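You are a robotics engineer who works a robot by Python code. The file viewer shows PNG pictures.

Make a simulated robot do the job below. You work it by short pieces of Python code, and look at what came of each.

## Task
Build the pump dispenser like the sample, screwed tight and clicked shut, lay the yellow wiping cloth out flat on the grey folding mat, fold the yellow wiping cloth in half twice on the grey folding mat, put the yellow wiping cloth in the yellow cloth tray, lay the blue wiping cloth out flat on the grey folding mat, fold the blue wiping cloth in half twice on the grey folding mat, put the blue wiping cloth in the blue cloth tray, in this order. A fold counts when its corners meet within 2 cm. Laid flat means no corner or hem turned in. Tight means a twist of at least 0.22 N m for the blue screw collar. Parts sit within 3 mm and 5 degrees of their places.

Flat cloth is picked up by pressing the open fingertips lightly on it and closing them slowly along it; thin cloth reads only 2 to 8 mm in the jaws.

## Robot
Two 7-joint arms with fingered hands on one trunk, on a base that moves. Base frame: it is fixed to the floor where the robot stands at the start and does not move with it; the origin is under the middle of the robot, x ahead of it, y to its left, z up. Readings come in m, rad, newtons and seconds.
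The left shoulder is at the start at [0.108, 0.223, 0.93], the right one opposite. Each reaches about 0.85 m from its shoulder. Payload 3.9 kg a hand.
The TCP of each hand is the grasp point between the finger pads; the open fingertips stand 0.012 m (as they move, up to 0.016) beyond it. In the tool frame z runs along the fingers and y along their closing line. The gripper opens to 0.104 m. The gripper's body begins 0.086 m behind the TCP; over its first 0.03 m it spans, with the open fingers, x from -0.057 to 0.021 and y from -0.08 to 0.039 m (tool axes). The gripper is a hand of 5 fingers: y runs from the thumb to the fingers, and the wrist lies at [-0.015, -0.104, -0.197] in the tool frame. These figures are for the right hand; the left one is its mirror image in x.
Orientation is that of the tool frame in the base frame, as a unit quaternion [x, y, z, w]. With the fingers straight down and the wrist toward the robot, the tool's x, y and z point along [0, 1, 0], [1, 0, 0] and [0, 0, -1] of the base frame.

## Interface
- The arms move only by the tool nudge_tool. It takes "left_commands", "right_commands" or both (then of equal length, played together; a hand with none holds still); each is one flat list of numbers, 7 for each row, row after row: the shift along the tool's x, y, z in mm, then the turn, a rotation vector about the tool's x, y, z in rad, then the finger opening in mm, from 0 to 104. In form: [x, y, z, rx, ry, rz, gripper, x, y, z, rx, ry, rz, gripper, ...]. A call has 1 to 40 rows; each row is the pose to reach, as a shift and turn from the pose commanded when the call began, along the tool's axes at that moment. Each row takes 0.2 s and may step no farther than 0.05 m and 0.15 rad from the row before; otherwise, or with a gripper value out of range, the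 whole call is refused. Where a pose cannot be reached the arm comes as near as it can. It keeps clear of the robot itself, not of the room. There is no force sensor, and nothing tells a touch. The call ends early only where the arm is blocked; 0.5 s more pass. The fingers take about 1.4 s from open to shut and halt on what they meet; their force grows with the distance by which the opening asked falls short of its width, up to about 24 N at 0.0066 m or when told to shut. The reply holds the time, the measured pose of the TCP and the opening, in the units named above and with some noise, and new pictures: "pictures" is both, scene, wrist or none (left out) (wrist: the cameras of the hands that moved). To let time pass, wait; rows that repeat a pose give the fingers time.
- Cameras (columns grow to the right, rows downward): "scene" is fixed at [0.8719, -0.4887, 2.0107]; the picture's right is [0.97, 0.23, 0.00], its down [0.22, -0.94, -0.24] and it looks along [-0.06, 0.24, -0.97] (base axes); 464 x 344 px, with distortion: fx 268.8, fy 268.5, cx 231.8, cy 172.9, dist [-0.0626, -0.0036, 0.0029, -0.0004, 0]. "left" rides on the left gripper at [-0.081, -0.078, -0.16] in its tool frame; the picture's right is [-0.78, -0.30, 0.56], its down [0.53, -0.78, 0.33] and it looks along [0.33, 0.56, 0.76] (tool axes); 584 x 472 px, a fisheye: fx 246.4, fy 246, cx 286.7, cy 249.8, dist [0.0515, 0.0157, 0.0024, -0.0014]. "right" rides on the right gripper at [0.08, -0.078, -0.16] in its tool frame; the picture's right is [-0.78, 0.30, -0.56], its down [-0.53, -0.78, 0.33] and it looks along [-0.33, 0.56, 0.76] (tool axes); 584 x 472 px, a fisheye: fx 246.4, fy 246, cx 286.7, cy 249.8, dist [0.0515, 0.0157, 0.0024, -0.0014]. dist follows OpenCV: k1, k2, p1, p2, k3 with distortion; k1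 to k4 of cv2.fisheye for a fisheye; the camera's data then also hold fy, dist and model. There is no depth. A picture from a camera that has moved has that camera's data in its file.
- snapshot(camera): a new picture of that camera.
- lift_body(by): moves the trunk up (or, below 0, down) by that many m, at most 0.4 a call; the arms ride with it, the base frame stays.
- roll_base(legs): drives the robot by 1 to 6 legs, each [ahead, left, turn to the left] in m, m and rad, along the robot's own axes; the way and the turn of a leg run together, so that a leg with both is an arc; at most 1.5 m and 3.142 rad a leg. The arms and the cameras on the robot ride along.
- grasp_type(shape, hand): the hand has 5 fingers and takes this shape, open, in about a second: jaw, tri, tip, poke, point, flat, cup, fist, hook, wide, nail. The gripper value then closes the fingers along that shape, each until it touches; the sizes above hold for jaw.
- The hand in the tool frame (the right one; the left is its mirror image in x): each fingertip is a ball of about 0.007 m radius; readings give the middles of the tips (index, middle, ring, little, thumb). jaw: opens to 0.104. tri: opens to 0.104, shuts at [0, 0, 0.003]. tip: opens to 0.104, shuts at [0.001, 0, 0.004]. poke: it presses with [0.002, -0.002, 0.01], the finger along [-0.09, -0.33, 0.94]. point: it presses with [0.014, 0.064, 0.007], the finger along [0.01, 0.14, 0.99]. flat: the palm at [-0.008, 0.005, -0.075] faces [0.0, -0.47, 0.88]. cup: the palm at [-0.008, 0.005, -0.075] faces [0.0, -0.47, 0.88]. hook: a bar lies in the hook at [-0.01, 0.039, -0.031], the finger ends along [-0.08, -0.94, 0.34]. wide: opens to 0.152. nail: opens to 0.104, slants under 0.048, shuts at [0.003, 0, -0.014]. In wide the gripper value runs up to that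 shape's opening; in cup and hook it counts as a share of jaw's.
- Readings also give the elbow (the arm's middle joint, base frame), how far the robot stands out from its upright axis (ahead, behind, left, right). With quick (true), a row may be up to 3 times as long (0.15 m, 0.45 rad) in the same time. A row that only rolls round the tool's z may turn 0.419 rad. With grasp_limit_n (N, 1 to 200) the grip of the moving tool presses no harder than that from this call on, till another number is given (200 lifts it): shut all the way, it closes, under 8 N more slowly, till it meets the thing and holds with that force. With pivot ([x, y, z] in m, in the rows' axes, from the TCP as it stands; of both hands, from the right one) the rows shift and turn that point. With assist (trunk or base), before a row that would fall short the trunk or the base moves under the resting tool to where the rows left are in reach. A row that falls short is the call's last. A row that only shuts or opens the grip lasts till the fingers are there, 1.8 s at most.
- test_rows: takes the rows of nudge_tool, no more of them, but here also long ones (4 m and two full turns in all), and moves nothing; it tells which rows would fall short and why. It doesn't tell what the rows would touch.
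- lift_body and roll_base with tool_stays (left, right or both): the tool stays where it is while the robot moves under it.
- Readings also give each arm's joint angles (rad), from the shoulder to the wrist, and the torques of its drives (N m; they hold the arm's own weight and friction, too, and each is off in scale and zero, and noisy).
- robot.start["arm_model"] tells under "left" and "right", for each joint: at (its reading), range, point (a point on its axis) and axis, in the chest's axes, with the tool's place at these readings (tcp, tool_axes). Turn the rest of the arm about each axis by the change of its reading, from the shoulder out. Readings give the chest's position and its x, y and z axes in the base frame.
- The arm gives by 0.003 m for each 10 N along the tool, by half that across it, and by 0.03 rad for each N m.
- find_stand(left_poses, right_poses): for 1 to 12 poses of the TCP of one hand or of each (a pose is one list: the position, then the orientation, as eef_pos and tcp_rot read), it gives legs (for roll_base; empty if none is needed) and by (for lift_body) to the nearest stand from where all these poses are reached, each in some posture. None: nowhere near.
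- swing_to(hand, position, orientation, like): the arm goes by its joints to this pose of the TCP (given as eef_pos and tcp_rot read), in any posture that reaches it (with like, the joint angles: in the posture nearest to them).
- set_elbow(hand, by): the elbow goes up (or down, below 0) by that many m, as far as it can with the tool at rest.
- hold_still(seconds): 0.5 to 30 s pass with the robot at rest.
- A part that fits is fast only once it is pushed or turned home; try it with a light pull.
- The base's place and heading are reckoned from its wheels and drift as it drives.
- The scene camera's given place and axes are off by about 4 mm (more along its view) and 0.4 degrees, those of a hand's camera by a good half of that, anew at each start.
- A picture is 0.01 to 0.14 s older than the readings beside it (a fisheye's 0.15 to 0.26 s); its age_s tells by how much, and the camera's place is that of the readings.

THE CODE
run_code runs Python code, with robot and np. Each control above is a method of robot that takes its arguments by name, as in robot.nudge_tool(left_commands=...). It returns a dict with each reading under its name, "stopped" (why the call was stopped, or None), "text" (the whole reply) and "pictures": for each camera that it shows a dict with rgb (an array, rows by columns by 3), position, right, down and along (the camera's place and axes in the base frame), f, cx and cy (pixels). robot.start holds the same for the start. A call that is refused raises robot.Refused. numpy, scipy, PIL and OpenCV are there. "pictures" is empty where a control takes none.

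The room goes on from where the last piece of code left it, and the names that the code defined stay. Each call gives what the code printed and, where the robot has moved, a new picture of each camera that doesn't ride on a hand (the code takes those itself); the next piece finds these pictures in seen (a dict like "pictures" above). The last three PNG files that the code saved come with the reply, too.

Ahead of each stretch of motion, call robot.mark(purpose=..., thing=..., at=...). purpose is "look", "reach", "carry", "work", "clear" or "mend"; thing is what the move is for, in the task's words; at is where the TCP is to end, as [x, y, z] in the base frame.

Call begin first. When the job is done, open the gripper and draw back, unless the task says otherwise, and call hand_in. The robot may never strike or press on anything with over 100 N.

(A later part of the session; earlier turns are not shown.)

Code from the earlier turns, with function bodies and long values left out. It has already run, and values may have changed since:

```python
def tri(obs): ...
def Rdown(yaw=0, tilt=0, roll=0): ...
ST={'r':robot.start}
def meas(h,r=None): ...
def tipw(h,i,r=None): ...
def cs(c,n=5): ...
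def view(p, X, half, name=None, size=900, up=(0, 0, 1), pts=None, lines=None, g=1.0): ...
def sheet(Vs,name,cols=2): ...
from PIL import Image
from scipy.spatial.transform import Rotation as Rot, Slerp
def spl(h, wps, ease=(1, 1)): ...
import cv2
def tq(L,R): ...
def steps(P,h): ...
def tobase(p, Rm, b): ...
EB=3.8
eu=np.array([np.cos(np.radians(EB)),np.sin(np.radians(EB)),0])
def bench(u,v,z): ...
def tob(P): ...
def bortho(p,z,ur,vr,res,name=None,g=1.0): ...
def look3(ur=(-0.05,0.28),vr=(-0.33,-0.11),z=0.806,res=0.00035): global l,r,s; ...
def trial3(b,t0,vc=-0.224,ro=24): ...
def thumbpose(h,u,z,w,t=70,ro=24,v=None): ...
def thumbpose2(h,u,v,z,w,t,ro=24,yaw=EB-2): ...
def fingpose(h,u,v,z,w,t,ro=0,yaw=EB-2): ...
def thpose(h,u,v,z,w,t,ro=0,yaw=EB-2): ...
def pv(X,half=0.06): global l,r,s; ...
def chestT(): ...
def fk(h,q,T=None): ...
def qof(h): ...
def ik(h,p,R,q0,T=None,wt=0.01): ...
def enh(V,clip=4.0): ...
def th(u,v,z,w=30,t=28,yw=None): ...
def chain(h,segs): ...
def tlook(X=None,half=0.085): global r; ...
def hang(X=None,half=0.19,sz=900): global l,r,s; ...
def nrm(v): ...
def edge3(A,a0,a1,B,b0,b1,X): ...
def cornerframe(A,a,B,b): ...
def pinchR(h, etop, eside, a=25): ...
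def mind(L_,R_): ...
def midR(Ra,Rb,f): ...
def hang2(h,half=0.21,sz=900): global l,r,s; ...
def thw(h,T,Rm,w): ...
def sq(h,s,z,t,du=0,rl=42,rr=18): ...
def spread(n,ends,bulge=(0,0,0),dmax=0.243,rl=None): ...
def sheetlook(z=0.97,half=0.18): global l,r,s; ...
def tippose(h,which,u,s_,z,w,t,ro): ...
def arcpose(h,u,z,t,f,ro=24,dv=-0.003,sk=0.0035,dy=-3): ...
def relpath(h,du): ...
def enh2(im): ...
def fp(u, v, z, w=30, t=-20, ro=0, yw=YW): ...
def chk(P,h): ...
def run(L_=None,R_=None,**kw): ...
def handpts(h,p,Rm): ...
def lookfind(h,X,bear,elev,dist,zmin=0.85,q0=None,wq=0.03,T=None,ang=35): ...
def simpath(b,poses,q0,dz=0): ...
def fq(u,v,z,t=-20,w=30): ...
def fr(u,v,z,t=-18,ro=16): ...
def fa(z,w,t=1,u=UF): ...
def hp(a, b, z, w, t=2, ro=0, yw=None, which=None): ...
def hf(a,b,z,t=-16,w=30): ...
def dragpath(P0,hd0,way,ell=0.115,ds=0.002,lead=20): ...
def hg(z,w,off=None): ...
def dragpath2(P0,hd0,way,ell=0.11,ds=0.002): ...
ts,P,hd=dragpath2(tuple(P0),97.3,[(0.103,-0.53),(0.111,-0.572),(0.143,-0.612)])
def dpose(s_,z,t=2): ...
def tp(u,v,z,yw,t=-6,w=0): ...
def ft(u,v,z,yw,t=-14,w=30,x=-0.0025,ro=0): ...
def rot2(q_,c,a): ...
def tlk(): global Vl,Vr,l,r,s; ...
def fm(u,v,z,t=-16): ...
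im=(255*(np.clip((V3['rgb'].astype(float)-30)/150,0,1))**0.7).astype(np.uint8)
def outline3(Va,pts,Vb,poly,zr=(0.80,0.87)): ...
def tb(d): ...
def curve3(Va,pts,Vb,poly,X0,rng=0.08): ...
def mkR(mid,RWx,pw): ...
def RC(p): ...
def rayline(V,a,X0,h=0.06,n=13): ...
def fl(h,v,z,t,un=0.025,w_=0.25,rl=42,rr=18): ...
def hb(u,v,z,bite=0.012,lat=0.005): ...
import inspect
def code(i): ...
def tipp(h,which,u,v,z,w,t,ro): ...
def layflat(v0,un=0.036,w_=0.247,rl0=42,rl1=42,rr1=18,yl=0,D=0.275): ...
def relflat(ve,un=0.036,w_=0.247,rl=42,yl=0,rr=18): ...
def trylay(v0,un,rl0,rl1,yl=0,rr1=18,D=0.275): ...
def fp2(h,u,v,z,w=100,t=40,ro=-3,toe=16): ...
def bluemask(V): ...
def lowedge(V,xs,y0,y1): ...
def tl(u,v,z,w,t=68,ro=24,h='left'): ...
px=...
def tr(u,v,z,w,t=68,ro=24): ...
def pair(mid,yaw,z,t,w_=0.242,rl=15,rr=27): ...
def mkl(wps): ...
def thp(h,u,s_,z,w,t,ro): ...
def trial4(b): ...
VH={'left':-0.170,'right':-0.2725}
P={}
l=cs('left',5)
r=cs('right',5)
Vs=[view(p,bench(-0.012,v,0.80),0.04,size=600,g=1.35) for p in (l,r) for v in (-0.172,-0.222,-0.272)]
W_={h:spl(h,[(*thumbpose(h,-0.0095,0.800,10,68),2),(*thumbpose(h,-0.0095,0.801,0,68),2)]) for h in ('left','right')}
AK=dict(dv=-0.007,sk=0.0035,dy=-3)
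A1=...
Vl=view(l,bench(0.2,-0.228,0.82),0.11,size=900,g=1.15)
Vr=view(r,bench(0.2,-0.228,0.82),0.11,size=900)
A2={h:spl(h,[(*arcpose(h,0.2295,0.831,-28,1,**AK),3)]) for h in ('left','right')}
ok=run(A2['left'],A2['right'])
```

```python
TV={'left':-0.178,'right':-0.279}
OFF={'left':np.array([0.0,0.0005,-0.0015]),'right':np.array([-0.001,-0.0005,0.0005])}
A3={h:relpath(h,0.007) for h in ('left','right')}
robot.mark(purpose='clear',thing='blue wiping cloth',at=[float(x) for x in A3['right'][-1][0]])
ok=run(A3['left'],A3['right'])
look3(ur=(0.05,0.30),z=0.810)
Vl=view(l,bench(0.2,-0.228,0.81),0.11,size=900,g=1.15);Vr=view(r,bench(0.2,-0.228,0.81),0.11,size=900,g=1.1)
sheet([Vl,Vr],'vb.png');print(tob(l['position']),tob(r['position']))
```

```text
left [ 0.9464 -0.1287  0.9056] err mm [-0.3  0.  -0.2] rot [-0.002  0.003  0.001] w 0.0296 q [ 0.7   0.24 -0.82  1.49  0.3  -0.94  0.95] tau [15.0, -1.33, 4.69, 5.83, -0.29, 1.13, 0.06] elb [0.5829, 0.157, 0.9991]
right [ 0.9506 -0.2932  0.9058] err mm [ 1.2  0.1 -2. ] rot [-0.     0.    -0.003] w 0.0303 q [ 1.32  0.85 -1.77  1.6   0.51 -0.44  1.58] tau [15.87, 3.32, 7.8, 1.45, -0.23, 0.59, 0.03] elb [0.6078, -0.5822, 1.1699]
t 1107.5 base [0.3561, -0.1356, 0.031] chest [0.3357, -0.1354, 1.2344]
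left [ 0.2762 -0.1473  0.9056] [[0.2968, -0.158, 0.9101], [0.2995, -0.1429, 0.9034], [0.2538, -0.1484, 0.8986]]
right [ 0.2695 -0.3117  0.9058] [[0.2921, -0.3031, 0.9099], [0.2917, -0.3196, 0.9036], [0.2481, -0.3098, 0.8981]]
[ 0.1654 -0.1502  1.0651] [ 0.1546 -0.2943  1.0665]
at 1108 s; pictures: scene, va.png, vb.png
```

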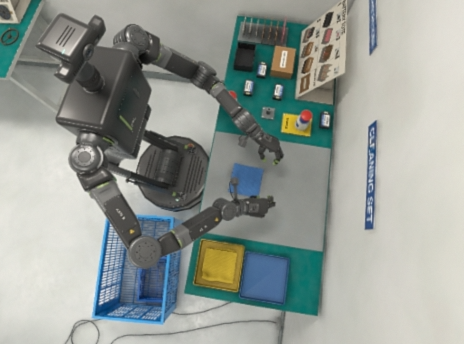

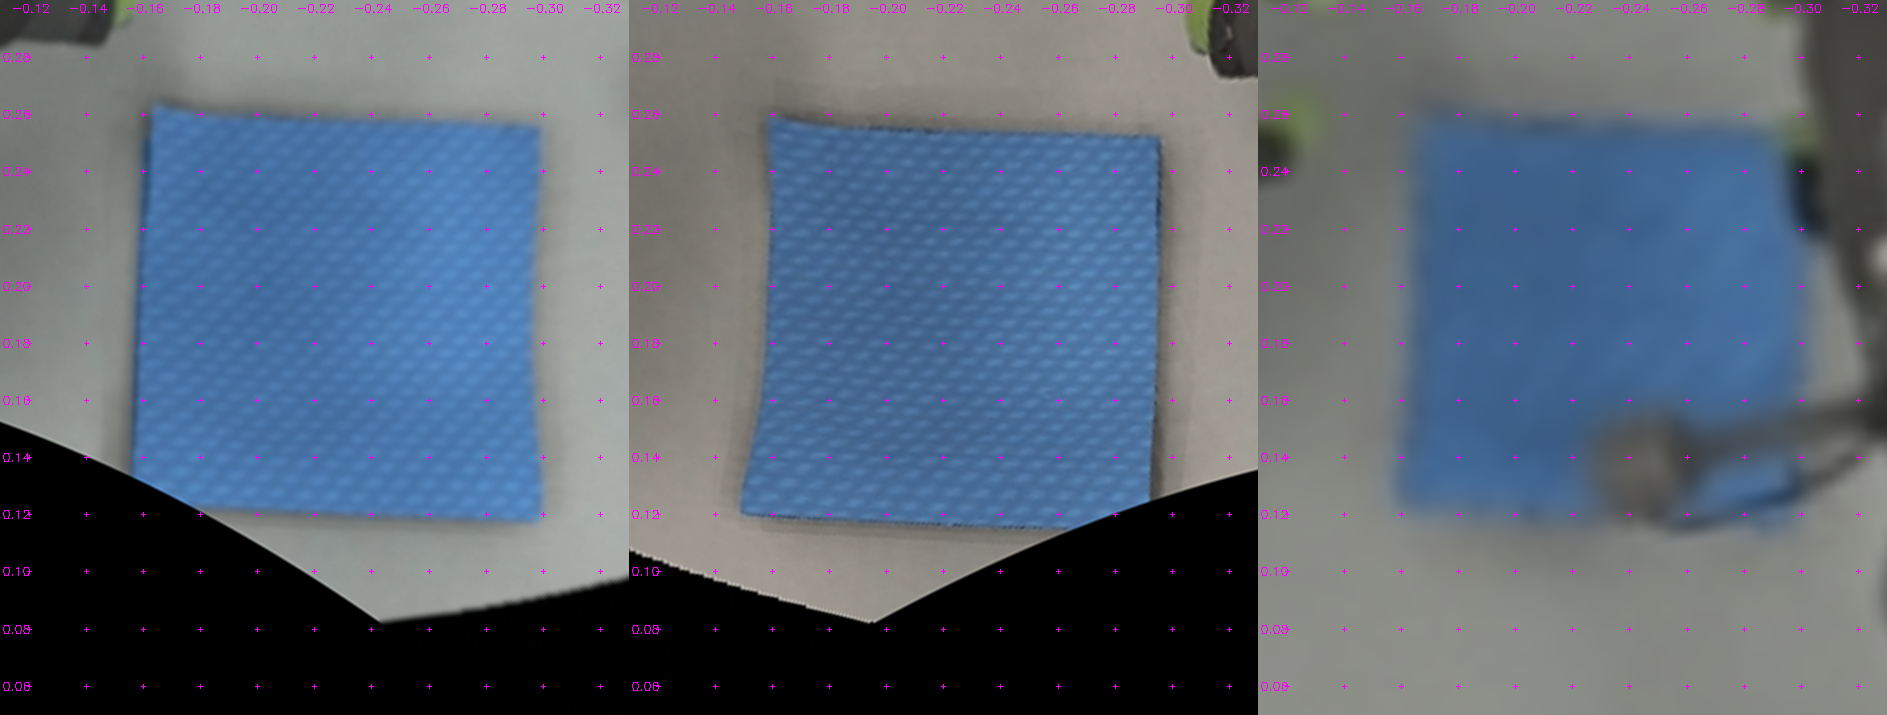

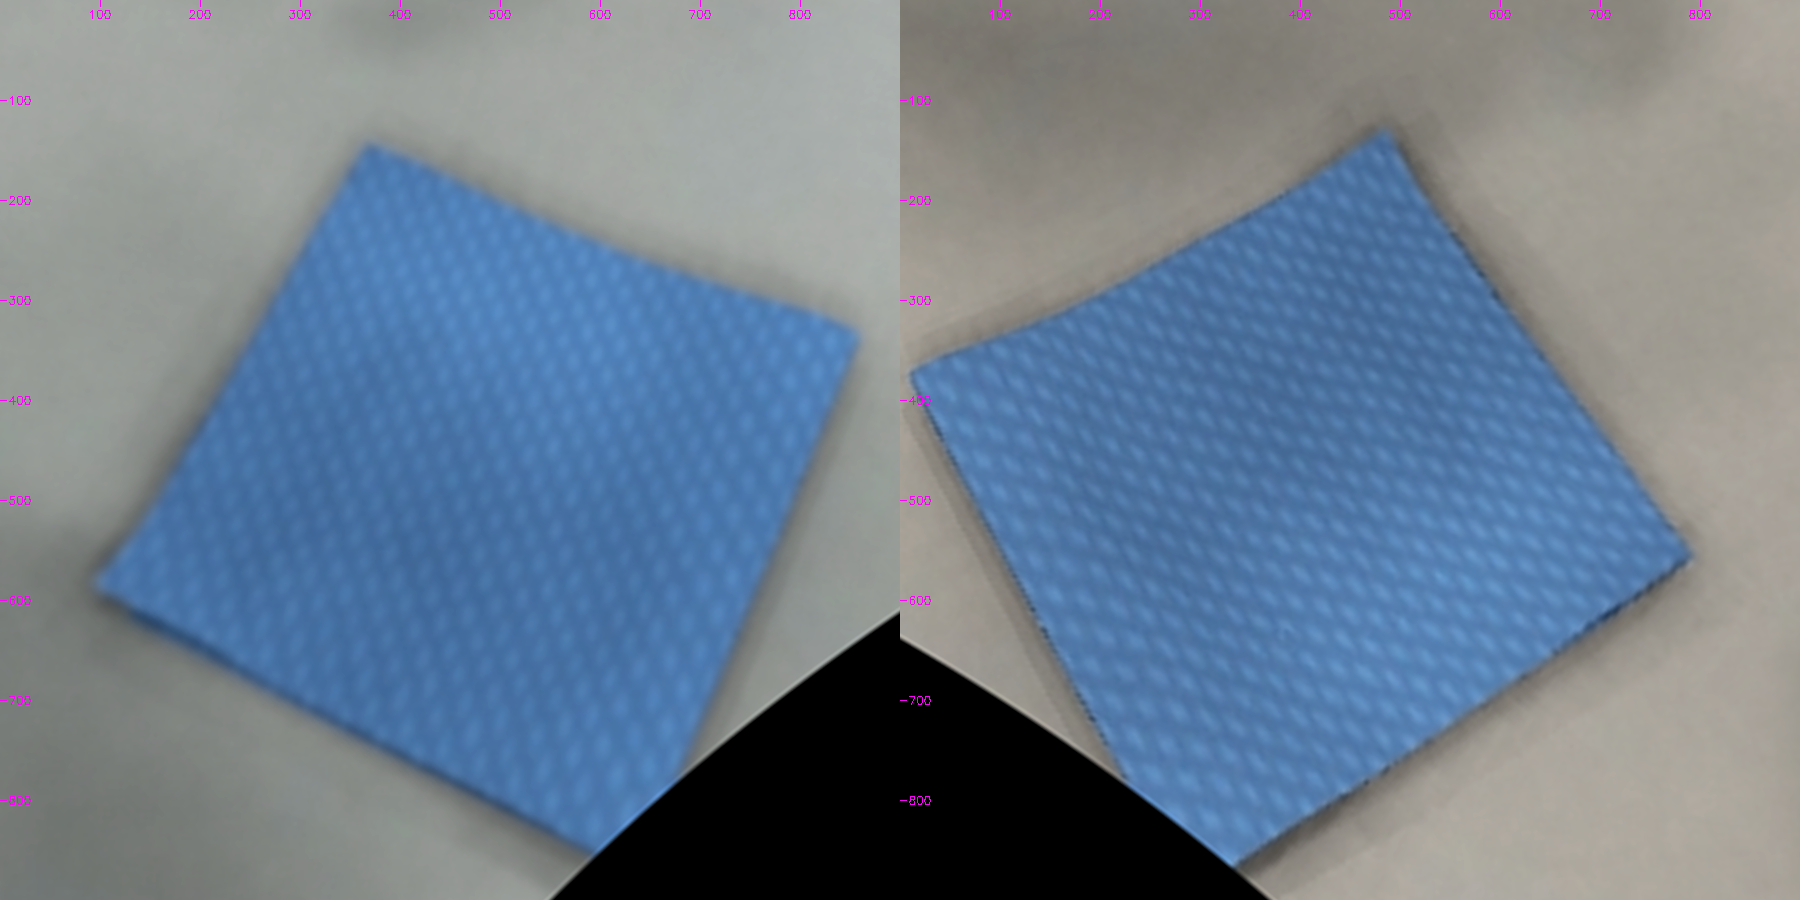

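```python
for nm,a,b in (('far right (4 corners)',(372,143),(793,555)),('far left',(94,584),(487,128))):
    X,e=tri([(Vl,a),(Vr,b)]);print(nm,tob(X).round(4),np.round(e,1).tolist())
l=cs('left',10);r=cs('right',10)
Image.fromarray(np.hstack([bortho(l,z_,(0.10,0.28),(-0.32,-0.14),0.0002,g=1.2) if i==0 else bortho(r,z_,(0.10,0.28),(-0.32,-0.14),0.0002,g=1.2) for i,z_ in ((0,0.812),(1,0.812))])).save('va.png')
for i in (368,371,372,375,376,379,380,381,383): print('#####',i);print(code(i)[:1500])
```

```text
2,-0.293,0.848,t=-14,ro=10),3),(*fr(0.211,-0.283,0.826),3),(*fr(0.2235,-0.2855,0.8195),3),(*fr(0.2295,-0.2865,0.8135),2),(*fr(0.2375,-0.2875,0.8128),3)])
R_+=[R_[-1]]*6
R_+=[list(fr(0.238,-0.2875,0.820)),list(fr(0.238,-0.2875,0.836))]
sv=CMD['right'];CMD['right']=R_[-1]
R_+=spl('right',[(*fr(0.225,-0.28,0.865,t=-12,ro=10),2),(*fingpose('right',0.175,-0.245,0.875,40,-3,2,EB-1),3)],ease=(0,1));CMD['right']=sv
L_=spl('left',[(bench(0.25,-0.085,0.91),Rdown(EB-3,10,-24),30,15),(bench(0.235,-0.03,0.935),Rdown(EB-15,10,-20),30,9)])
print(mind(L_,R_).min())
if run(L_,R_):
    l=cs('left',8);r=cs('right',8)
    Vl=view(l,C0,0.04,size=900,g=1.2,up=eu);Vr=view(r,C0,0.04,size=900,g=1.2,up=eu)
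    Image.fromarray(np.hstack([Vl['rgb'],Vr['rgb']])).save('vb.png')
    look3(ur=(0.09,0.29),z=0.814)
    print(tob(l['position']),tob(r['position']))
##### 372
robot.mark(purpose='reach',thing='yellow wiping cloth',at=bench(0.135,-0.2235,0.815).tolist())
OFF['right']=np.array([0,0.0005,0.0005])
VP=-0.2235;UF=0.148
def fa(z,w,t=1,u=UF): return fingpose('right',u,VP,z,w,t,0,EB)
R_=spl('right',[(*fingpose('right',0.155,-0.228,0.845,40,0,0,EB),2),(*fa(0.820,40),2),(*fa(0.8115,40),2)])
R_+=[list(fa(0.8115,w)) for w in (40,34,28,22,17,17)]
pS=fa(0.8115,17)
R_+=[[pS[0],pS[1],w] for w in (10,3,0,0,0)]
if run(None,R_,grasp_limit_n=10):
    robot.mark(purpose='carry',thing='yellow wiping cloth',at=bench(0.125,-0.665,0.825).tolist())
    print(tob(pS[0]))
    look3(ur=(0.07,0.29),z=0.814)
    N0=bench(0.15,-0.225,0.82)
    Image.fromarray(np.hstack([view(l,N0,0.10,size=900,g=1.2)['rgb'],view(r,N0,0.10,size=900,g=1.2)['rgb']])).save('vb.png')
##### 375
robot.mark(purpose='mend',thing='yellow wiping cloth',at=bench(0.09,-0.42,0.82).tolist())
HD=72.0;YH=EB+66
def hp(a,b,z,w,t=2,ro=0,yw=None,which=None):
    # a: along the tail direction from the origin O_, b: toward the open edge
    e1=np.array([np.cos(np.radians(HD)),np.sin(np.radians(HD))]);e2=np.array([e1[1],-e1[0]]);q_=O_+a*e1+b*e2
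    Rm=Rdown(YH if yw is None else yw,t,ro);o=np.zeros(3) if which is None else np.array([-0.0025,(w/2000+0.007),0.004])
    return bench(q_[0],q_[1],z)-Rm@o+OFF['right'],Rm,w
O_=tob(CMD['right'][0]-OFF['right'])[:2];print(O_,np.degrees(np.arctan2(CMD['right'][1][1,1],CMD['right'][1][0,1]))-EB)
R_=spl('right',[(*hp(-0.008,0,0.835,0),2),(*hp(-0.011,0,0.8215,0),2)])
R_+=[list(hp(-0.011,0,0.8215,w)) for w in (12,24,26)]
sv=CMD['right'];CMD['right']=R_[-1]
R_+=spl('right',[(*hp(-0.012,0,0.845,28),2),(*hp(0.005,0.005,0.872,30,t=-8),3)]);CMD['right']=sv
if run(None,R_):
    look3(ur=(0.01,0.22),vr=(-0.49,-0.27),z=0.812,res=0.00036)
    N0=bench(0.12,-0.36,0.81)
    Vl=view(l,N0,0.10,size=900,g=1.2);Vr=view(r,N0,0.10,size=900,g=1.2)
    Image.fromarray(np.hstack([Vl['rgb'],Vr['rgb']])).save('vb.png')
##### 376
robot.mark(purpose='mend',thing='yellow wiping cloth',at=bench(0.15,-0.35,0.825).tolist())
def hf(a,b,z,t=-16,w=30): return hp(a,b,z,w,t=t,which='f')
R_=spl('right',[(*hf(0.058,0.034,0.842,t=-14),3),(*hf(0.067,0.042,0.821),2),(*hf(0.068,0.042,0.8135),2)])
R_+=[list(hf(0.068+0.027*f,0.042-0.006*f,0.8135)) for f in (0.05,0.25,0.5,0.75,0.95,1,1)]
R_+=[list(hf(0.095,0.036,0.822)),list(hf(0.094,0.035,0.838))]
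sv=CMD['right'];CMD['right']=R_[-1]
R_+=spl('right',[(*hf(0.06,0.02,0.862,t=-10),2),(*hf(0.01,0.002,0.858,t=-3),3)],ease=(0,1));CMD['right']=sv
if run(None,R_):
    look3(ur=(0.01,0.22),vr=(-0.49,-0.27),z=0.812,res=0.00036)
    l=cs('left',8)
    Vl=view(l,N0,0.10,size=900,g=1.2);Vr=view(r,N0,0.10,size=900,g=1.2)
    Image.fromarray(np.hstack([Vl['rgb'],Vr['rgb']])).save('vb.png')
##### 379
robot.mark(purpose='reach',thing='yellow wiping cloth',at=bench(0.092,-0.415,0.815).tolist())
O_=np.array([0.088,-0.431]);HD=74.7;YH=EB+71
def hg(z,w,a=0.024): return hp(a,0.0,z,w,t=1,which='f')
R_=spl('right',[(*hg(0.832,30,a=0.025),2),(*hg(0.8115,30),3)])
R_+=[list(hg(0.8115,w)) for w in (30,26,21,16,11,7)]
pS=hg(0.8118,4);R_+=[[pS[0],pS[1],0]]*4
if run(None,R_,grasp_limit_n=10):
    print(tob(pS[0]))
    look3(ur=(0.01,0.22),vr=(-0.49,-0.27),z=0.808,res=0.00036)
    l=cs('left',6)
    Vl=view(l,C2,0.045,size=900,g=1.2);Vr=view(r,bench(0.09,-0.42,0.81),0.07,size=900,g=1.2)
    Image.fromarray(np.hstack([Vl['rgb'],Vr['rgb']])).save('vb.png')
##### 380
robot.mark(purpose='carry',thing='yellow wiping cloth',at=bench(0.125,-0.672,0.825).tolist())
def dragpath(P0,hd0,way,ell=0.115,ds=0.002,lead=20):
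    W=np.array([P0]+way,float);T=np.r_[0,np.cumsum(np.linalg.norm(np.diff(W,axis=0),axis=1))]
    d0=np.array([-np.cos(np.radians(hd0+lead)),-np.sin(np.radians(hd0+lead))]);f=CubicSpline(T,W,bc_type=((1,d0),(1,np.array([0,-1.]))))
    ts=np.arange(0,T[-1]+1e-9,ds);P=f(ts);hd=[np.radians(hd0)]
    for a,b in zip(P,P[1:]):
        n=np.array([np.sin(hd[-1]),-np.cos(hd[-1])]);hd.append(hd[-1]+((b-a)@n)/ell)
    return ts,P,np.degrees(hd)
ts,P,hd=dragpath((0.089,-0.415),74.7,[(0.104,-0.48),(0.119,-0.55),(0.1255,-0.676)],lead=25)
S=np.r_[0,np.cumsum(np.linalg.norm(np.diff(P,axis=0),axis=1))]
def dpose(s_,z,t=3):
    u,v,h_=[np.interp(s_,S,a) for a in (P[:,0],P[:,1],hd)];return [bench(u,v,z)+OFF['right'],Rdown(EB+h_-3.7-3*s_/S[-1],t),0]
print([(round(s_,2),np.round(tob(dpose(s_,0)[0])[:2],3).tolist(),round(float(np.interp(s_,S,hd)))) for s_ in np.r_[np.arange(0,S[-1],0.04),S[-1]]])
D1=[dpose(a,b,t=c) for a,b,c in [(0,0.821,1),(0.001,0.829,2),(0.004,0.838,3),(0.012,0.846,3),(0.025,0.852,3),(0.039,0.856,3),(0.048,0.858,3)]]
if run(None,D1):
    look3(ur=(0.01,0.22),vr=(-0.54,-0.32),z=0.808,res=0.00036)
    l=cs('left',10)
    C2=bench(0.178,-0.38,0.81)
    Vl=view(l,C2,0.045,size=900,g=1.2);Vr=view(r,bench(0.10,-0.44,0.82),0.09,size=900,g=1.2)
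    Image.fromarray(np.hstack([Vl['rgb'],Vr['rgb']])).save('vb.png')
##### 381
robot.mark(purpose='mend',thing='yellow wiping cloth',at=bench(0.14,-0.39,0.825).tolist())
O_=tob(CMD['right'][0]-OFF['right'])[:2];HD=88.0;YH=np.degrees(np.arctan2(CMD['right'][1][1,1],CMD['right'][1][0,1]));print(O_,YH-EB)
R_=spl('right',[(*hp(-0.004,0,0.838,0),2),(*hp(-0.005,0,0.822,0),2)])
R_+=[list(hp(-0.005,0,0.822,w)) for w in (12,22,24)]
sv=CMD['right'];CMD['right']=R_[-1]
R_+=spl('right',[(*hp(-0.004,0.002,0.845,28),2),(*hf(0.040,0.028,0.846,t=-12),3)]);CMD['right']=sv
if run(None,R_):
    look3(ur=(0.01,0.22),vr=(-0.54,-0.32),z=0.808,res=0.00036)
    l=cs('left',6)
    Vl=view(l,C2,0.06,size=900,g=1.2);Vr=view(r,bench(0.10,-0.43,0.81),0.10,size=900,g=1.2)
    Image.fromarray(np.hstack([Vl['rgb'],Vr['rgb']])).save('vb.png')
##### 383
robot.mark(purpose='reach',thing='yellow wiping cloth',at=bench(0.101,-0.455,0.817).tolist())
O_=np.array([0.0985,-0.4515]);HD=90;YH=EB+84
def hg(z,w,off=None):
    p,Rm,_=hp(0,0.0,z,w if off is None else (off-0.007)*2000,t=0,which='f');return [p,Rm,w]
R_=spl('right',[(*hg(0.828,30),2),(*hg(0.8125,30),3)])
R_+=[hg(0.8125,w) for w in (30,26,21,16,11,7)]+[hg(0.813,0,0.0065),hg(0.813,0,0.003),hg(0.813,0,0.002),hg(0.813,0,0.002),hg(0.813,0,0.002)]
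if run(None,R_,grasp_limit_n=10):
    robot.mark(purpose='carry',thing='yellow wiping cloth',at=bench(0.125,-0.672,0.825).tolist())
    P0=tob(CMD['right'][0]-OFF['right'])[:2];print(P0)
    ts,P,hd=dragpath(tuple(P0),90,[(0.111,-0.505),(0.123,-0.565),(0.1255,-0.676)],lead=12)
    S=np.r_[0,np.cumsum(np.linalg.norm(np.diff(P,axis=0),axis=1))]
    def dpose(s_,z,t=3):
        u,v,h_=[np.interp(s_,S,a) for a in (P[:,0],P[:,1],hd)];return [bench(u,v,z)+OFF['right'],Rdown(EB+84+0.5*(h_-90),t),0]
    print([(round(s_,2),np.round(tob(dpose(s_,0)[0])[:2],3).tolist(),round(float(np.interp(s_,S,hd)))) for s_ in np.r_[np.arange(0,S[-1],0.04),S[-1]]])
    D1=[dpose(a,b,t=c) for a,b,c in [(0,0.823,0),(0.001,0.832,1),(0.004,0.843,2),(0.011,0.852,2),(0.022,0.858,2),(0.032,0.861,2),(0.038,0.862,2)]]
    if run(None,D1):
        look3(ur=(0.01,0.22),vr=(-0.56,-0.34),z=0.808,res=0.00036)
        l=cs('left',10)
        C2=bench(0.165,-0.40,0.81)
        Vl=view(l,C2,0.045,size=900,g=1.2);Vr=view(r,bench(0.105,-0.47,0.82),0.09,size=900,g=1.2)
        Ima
at 1108 s; pictures: va.png
```

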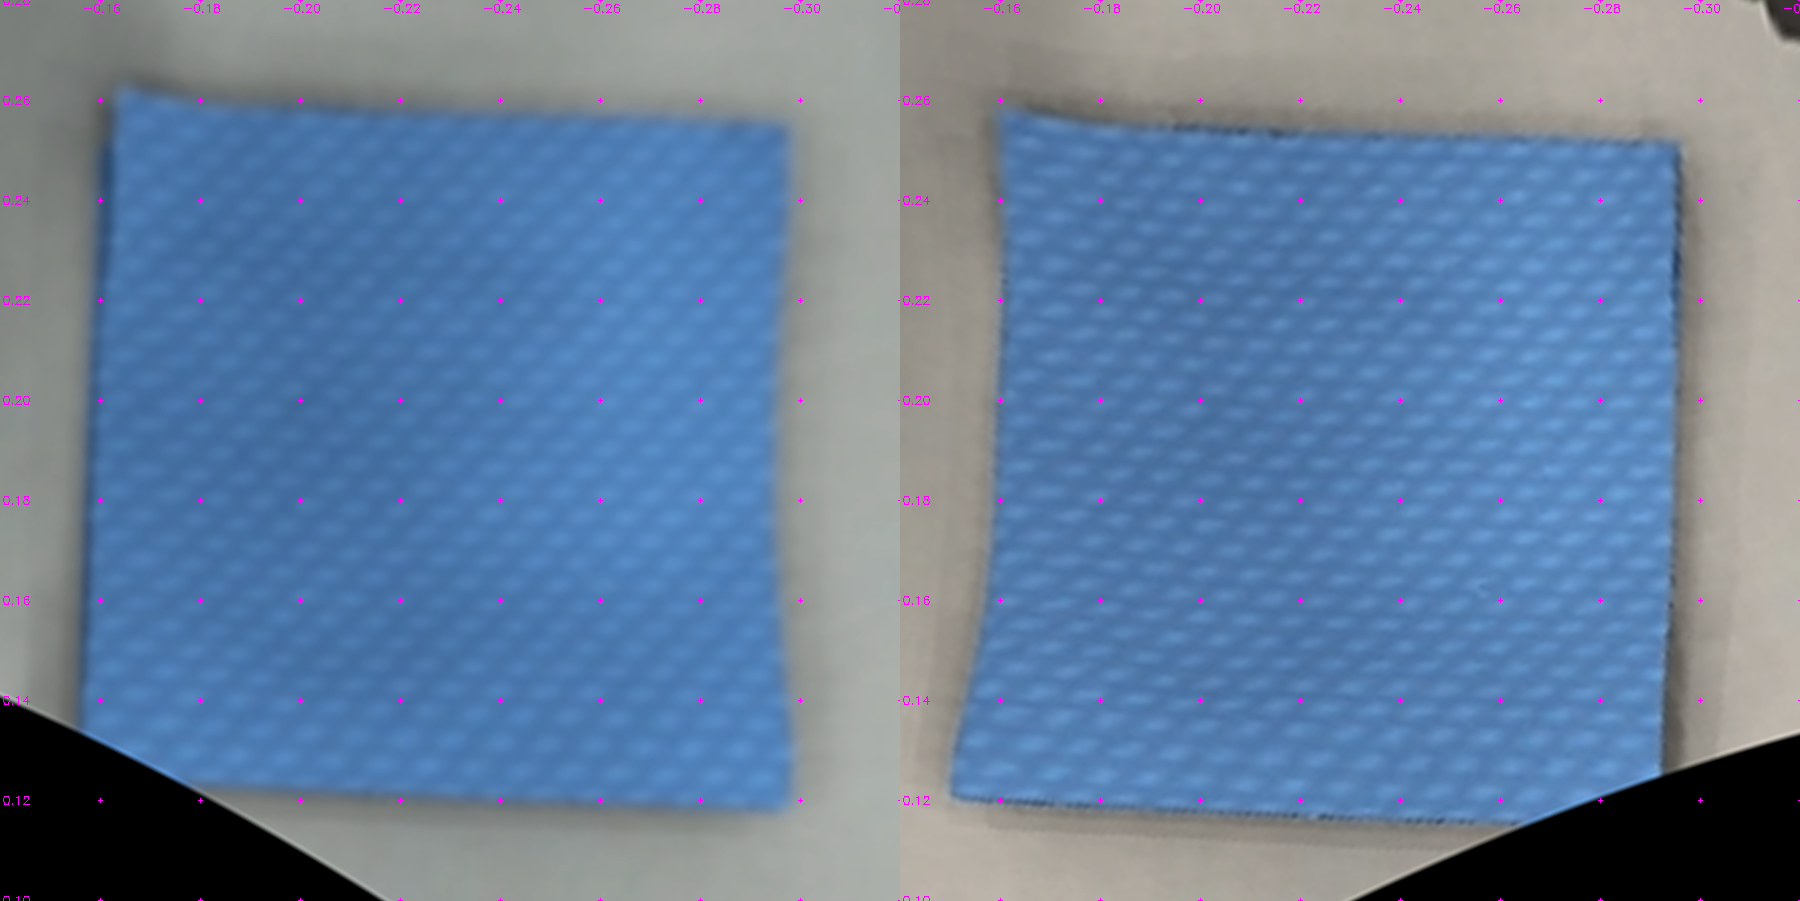

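```python
for nm,a,b in (('far right (4 corners)',(372,143),(793,555)),('far left',(94,584),(487,128))):
    X,e=tri([(Vl,a),(Vr,b)]);print(nm,tob(X).round(4),np.round(e,1).tolist())
s=cs('scene',12)
Image.fromarray(np.hstack([bortho(p,0.822,(0.0,0.48),(-0.78,-0.46),0.00052,g=1.1) for p in (s,l,r)])).save('va.png')
print(ST['r']['trunk travel left (down, up)'],ST['r']['stands out'],ST['r']['chest position'])
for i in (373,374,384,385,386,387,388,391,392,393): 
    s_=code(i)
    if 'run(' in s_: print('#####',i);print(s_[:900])
```

```text
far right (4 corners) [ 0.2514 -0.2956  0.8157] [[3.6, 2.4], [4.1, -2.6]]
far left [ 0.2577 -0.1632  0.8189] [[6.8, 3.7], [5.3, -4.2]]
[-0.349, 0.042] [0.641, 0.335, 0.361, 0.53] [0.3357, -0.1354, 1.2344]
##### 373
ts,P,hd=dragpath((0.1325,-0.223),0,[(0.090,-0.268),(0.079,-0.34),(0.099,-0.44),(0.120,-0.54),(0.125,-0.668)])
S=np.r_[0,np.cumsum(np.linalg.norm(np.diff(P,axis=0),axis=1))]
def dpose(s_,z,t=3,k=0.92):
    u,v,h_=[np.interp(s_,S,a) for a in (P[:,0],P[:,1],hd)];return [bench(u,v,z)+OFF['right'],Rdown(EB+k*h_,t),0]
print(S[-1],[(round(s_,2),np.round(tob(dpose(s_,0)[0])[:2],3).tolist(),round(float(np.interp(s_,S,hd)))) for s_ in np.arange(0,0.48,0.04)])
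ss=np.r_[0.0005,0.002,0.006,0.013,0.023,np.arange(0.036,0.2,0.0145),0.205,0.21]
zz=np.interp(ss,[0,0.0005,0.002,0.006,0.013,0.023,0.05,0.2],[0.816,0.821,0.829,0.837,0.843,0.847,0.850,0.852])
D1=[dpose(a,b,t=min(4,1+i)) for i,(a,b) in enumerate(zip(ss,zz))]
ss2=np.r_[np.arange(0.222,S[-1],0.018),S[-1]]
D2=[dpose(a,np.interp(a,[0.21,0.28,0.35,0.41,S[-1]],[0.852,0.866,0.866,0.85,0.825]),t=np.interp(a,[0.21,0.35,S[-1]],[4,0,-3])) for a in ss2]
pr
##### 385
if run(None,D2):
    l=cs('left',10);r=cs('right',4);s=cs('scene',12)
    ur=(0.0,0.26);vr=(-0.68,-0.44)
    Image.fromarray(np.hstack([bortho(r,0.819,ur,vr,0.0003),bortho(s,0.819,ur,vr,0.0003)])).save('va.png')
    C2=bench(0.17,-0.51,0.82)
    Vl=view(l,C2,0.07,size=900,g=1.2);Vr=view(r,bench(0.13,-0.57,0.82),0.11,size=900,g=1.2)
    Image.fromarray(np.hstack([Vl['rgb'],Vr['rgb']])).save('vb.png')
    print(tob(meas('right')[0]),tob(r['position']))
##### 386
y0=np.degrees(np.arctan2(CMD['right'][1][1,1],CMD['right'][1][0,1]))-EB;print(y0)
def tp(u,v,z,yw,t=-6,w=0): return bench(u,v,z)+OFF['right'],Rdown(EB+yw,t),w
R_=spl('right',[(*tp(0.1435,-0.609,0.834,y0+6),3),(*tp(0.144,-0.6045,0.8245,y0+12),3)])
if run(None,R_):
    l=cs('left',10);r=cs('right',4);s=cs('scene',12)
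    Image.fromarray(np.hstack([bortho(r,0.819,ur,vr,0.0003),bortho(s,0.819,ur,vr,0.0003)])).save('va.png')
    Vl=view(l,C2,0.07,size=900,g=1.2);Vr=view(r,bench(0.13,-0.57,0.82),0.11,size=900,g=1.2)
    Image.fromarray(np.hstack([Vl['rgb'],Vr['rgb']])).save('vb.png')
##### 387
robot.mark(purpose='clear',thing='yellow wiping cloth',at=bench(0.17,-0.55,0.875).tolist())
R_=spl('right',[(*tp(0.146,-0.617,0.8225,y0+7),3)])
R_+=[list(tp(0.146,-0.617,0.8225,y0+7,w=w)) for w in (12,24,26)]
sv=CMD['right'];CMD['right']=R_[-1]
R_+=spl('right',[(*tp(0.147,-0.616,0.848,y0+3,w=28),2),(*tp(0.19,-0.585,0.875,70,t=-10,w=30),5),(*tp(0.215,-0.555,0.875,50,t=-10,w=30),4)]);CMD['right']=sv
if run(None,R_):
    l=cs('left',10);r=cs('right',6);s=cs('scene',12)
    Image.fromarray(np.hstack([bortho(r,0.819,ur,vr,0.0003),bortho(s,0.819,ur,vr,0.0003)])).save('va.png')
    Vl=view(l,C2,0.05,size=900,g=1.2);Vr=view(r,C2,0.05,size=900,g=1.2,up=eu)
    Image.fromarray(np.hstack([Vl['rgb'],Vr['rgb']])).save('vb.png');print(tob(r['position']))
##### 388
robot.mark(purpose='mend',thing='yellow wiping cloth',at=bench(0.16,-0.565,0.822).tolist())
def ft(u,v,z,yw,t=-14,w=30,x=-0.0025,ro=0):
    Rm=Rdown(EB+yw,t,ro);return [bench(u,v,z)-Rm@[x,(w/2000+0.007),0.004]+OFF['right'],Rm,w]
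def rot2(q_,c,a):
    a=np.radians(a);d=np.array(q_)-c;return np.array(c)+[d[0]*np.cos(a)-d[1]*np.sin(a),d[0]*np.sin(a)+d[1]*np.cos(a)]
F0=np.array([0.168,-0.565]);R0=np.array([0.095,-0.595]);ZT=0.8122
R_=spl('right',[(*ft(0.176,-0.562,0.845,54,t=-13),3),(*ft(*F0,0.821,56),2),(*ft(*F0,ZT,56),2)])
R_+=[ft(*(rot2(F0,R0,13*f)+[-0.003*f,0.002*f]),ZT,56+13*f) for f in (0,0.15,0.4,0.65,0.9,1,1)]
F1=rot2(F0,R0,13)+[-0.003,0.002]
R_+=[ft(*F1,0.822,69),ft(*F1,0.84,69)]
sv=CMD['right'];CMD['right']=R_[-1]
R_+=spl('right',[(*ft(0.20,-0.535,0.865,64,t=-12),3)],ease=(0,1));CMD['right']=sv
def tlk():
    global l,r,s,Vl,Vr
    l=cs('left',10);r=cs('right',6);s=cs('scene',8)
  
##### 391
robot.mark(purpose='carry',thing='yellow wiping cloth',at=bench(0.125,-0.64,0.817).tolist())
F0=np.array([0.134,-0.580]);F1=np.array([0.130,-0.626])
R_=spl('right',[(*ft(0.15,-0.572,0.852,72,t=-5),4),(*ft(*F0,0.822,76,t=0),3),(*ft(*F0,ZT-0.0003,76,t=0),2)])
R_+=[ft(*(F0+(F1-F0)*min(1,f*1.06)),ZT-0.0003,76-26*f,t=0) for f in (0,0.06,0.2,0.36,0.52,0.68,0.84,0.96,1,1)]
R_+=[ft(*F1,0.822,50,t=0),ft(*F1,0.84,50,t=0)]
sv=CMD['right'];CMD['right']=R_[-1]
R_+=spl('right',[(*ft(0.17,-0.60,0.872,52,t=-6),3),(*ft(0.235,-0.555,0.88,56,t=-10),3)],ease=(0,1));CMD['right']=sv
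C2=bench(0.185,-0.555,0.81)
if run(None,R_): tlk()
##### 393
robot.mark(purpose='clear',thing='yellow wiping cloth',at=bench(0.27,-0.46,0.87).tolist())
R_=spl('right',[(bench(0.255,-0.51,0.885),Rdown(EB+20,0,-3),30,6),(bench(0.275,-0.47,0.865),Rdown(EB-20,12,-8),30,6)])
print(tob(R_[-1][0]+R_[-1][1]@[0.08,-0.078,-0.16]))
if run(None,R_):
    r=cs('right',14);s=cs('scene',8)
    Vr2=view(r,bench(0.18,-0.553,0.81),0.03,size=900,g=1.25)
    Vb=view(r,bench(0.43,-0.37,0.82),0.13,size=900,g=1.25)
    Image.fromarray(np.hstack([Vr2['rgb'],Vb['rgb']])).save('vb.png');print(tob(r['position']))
at 1108 s; pictures: va.png
```

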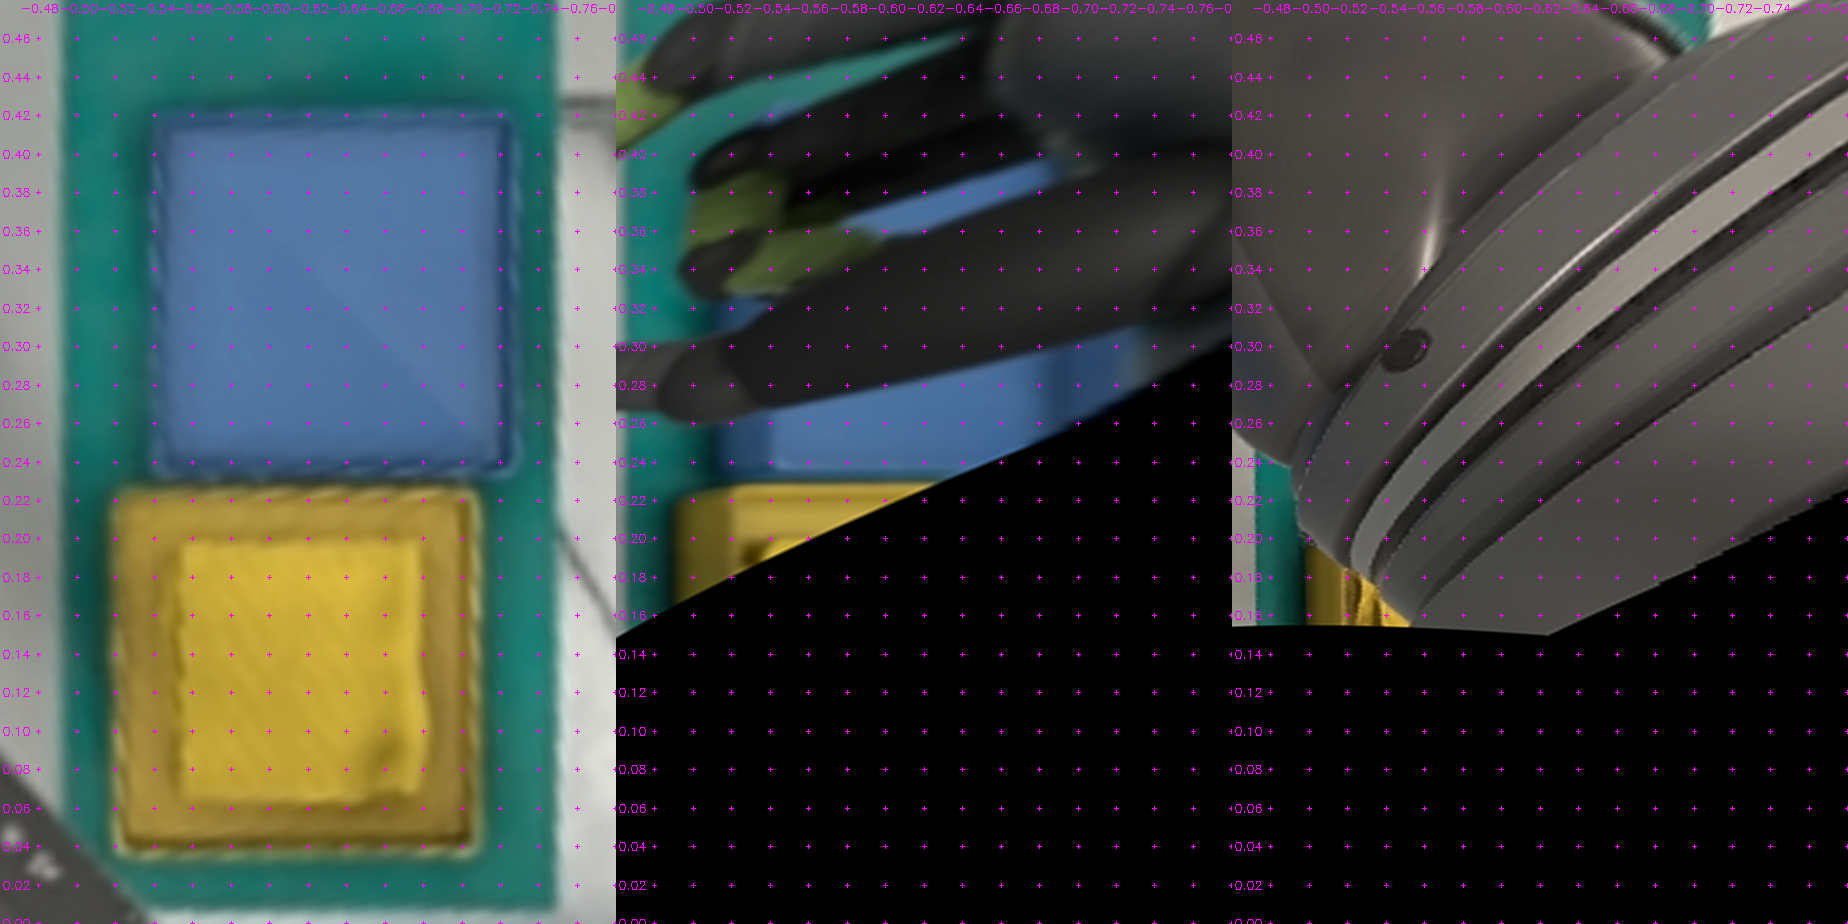

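```python
def fs(poses):
    r_=robot.find_stand(right_poses=[[*map(float,p),*map(float,qof(Rm))] for p,Rm in poses]);return {k:v for k,v in r_.items() if k in('legs','by')},r_['text'][:200]
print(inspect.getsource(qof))
for t,yw in ((30,85),(15,80),(0,80),(15,65)):
    print(t,yw,fs([(bench(0.33,-0.688,0.828),Rdown(EB+yw,t)),(bench(0.32,-0.55,0.862),Rdown(EB+yw+15,t))]))
ts,Pp,hd=dragpath2((0.128,-0.224),-2,[(0.108,-0.26),(0.125,-0.32),(0.20,-0.375),(0.29,-0.44),(0.335,-0.53),(0.338,-0.61),(0.332,-0.688)],ell=0.10)
im=bortho(s,0.815,(0.0,0.48),(-0.78,-0.12),0.0005)
def px(q): return (int((-0.12-q[1])/0.0005),int((0.48-q[0])/0.0005))
def foot(P_,h_):
    e1=np.array([np.cos(np.radians(h_)),np.sin(np.radians(h_))]);e2=np.array([e1[1],-e1[0]])
    return [P_+a*e1+b*e2 for a,b in ((-0.008,-0.068),(-0.008,0.068),(0.118,0.068),(0.118,-0.068))]
for i in list(range(0,len(Pp),30))+[len(Pp)-1]:
    cv2.polylines(im,[np.array([px(q) for q in foot(Pp[i],hd[i])])],True,(255,0,0),1);print(np.round(Pp[i],3),round(hd[i]))
cv2.polylines(im,[np.array([px(q) for q in Pp])],False,(255,255,255),1)
Image.fromarray(im).save('va.png')
```

```text
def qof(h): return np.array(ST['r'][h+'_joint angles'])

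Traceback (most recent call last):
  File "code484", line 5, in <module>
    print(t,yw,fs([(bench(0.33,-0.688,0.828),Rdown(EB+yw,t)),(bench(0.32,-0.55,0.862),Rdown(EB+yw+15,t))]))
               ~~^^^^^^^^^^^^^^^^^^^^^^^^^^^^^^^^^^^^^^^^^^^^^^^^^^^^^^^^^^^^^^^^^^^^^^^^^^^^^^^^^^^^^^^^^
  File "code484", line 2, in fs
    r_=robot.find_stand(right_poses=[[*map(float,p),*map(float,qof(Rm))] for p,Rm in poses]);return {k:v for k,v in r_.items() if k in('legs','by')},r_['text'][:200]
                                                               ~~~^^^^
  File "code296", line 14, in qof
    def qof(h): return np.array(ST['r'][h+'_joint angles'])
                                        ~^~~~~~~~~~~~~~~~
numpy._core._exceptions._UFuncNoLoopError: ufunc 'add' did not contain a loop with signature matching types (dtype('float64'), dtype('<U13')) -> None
at 1108 s; pictures: none, as the robot has not moved
```

```python
def fs(poses):
    r_=robot.find_stand(right_poses=[[*map(float,p),*map(float,Rot.from_matrix(Rm).as_quat())] for p,Rm in poses]);return r_['text'][:200]
for t,yw in ((30,85),(15,80),(0,80),(15,65)):
    print(t,yw,fs([(bench(0.33,-0.688,0.828),Rdown(EB+yw,t)),(bench(0.32,-0.55,0.862),Rdown(EB+yw+15,t))]))
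ts,Pp,hd=dragpath2((0.128,-0.224),-2,[(0.108,-0.26),(0.125,-0.32),(0.20,-0.375),(0.29,-0.44),(0.335,-0.53),(0.338,-0.61),(0.332,-0.688)],ell=0.10)
im=bortho(s,0.815,(0.0,0.48),(-0.78,-0.12),0.0005)
def px(q): return (int((-0.12-q[1])/0.0005),int((0.48-q[0])/0.0005))
def foot(P_,h_):
    e1=np.array([np.cos(np.radians(h_)),np.sin(np.radians(h_))]);e2=np.array([e1[1],-e1[0]])
    return [P_+a*e1+b*e2 for a,b in ((-0.008,-0.068),(-0.008,0.068),(0.118,0.068),(0.118,-0.068))]
for i in list(range(0,len(Pp),30))+[len(Pp)-1]:
    cv2.polylines(im,[np.array([px(q) for q in foot(Pp[i],hd[i])])],True,(255,0,0),1);print(np.round(Pp[i],3),round(hd[i]))
cv2.polylines(im,[np.array([px(q) for q in Pp])],False,(255,255,255),1)
Image.fromarray(im).save('va.png')
```

```text
30 85 legs: [[0.525, -0.825, 0.0], [0.0, 0.0, 0.524]]
by: -0.2
15 80 legs: [[0.3, -0.075, 0.0], [0.0, 0.0, 0.262]]
by: 0.0
0 80 legs: [[0.3, -0.075, 0.0], [0.0, 0.0, 0.262]]
by: 0.0
15 65 legs: [[0.3, -0.075, 0.0], [0.0, 0.0, 0.262]]
by: 0.0
[ 0.128 -0.224] -2
[ 0.107 -0.279] 27
[ 0.136 -0.333] 62
[ 0.186 -0.367] 94
[ 0.239 -0.398] 118
[ 0.286 -0.435] 128
[ 0.32  -0.485] 126
[ 0.337 -0.543] 117
[ 0.338 -0.604] 105
[ 0.334 -0.664] 96
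[ 0.332 -0.688] 94
at 1108 s; pictures: scene, va.png
```

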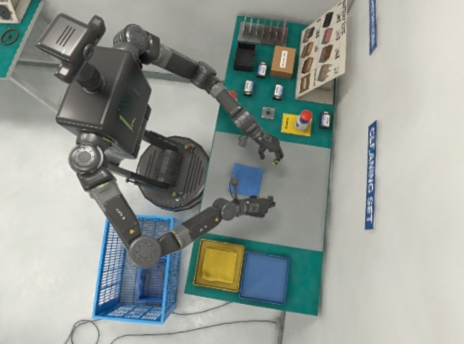

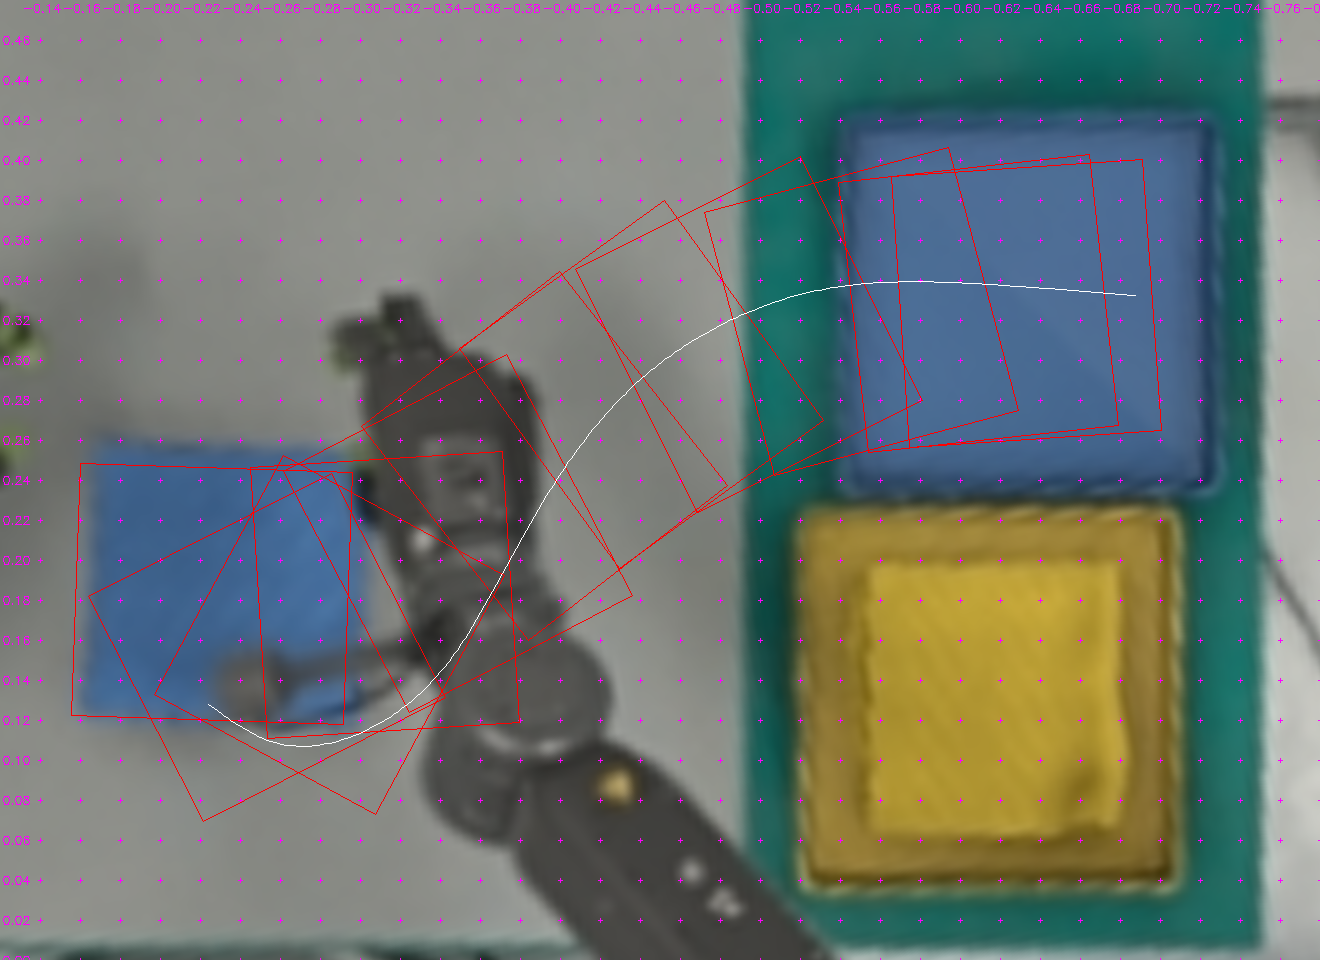

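```python
ts,Pp,hd=dragpath2((0.128,-0.224),-2,[(0.106,-0.26),(0.122,-0.32),(0.20,-0.375),(0.29,-0.44),(0.335,-0.53),(0.338,-0.61),(0.331,-0.686)],ell=0.10)
S=np.r_[0,np.cumsum(np.linalg.norm(np.diff(Pp,axis=0),axis=1))];SE=S[-1];print(SE)
def dpose(s_,z=None,tE=8,roE=-6):
    u,v,h_=[np.interp(s_,S,a) for a in (Pp[:,0],Pp[:,1],hd)]
    yw=np.interp(h_,[-2,90,130],[-2,83,113]);t=np.interp(s_,[0,0.02,0.18,0.3,SE],[48,44,20,14,tE]);ro=np.interp(s_,[0,0.35,SE],[0,0,roE])
    if z is None: z=np.interp(s_,[0,0.02,0.06,0.3,0.4,SE-0.08,SE-0.03,SE],[0.822,0.842,0.85,0.852,0.866,0.866,0.85,0.83])
    return [bench(u,v,z)+OFF['right'],Rdown(EB+yw,t,ro),0]
bx,by,bh=ST['r']['robot x, y, heading'];B0=np.array([bx,by,np.degrees(bh)])
def trial5(b,s1=0.2,dz=0,**k):
    W_=[[bench(0.14,-0.26,0.89),Rdown(EB-2,25,10),30],[bench(0.085,-0.224,0.835),Rdown(EB-2,48,0),30]]
    W_+=[dpose(x,**k) for x in np.linspace(0,s1,7)]
    for f in (0.33,0.66,1):
        p,Rm,_=dpose(s1,**k);W_.append([*tobase(p-[0,0,dz*f],Rm,B0+f*(np.array(b)-B0)),0])
    for x in np.linspace(s1,SE,14)[1:]:
        p,Rm,_=dpose(x,**k);W_.append([*tobase(p-[0,0,dz],Rm,b),0])
    Lw=[[bench(0.28,-0.03,1.0),Rdown(EB-20,10,-20),30]]*len(W_)
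    return tq(Lw,W_)
for b,dz,k in (((0.55,-0.14,20),0,{}),((0.55,-0.14,28),0,{}),((0.55,-0.14,20),-0.08,{}),((0.55,-0.14,10),-0.12,{}),((0.55,-0.14,20),0,dict(tE=0,roE=-10))):
    print(b,dz,k,trial5(b,dz=dz,**k)[:330])
```

```text
0.5729710019999368
(0.55, -0.14, 20) 0 {} right hand would fall short: row 25 (row 25: the arm is stretched; short by 0.007 m and 0.0 rad; the last pose is in reach with the trunk moved by -0.15 m; with assist the robot looks for a place from which the rows are in reach)
(0.55, -0.14, 28) 0 {} every row is in reach
(0.55, -0.14, 20) -0.08 {} every row is in reach
(0.55, -0.14, 10) -0.12 {} every row is in reach
(0.55, -0.14, 20) 0 {'tE': 0, 'roE': -10} every row is in reach
at 1108 s; pictures: scene
```

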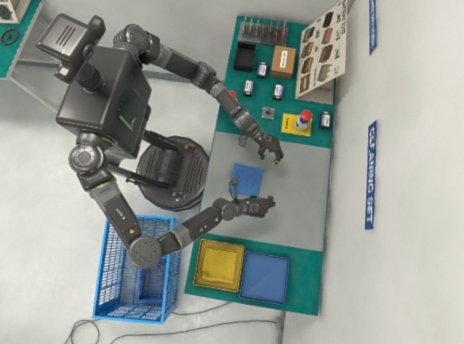

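```python
OFF['right']=np.array([-0.001,-0.0005,0.001])
def tn(u,z,w,t=48,v=-0.224,yw=-2,ro=0):
    Rm=Rdown(EB+yw,t,ro);return bench(u,v,z)-Rm@[0,-(w/2000+0.007),0.003]+OFF['right'],Rm,w
R_=spl('right',[(bench(0.165,-0.275,0.895),Rdown(EB-2,27,13),30,5),(*tn(0.088,0.838,30,v=-0.229,t=45,ro=3),5),(*tn(0.096,0.8115,28),4)])
L_=spl('left',[(bench(0.24,-0.11,0.975),Rdown(EB-40,0,-22),30,10)])
print(mind(L_,R_),steps(R_,'right'),steps(L_,'left'))
robot.mark(purpose='reach',thing='crease of the folded blue wiping cloth',at=bench(0.13,-0.224,0.818).tolist())
ok=run(L_,R_)
l=cs('left',6);r=cs('right',6)
X=bench(0.125,-0.224,0.815)
A=view(l,X,0.09,size=900,g=1.25,up=eu);B=view(r,X,0.085,size=900,g=1.3);sheet([A,B],'va.png')
print([np.round(tob(tipw('right',i)),4).tolist() for i in (0,1,4)],tob(l['position']),tob(r['position']))
```

```text
[0.148 0.153 0.166 0.172 0.179 0.187 0.195 0.205 0.213 0.219 0.222 0.224 0.227 0.228] (np.float64(0.026545830751657604), 0.07180716076512188) (np.float64(0.011589851026520048), 0.06751303899088733)
left [ 0.9078 -0.0935  0.9749] err mm [ 0.   0.4 -0.1] rot [-0.004 -0.005 -0.001] w 0.0296 q [ 1.01  0.38 -0.85  1.35  1.24 -1.19  0.13] tau [16.87, 0.97, 5.73, 4.83, 0.27, 0.88, 0.13] elb [0.6319, 0.2039, 1.0772]
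right [ 0.7827 -0.2159  0.829 ] err mm [ 0.2  1.4 -1.1] rot [0.005 0.002 0.005] w 0.0289 q [ 0.64  0.59 -1.74  1.84 -0.94 -1.49  1.92] tau [9.12, 3.16, 4.58, 4.9, -1.1, -0.46, 0.12] elb [0.5501, -0.5167, 1.0059]
t 1111.4 base [0.3561, -0.1356, 0.031] chest [0.3345, -0.1334, 1.2345]
[[0.1239, -0.2152, 0.8416], [0.1233, -0.2331, 0.8413], [0.0947, -0.2228, 0.811]] [ 0.1722 -0.0697  1.1517] [-0.0626 -0.1376  0.8796]
at 1111 s; pictures: scene, va.png
```

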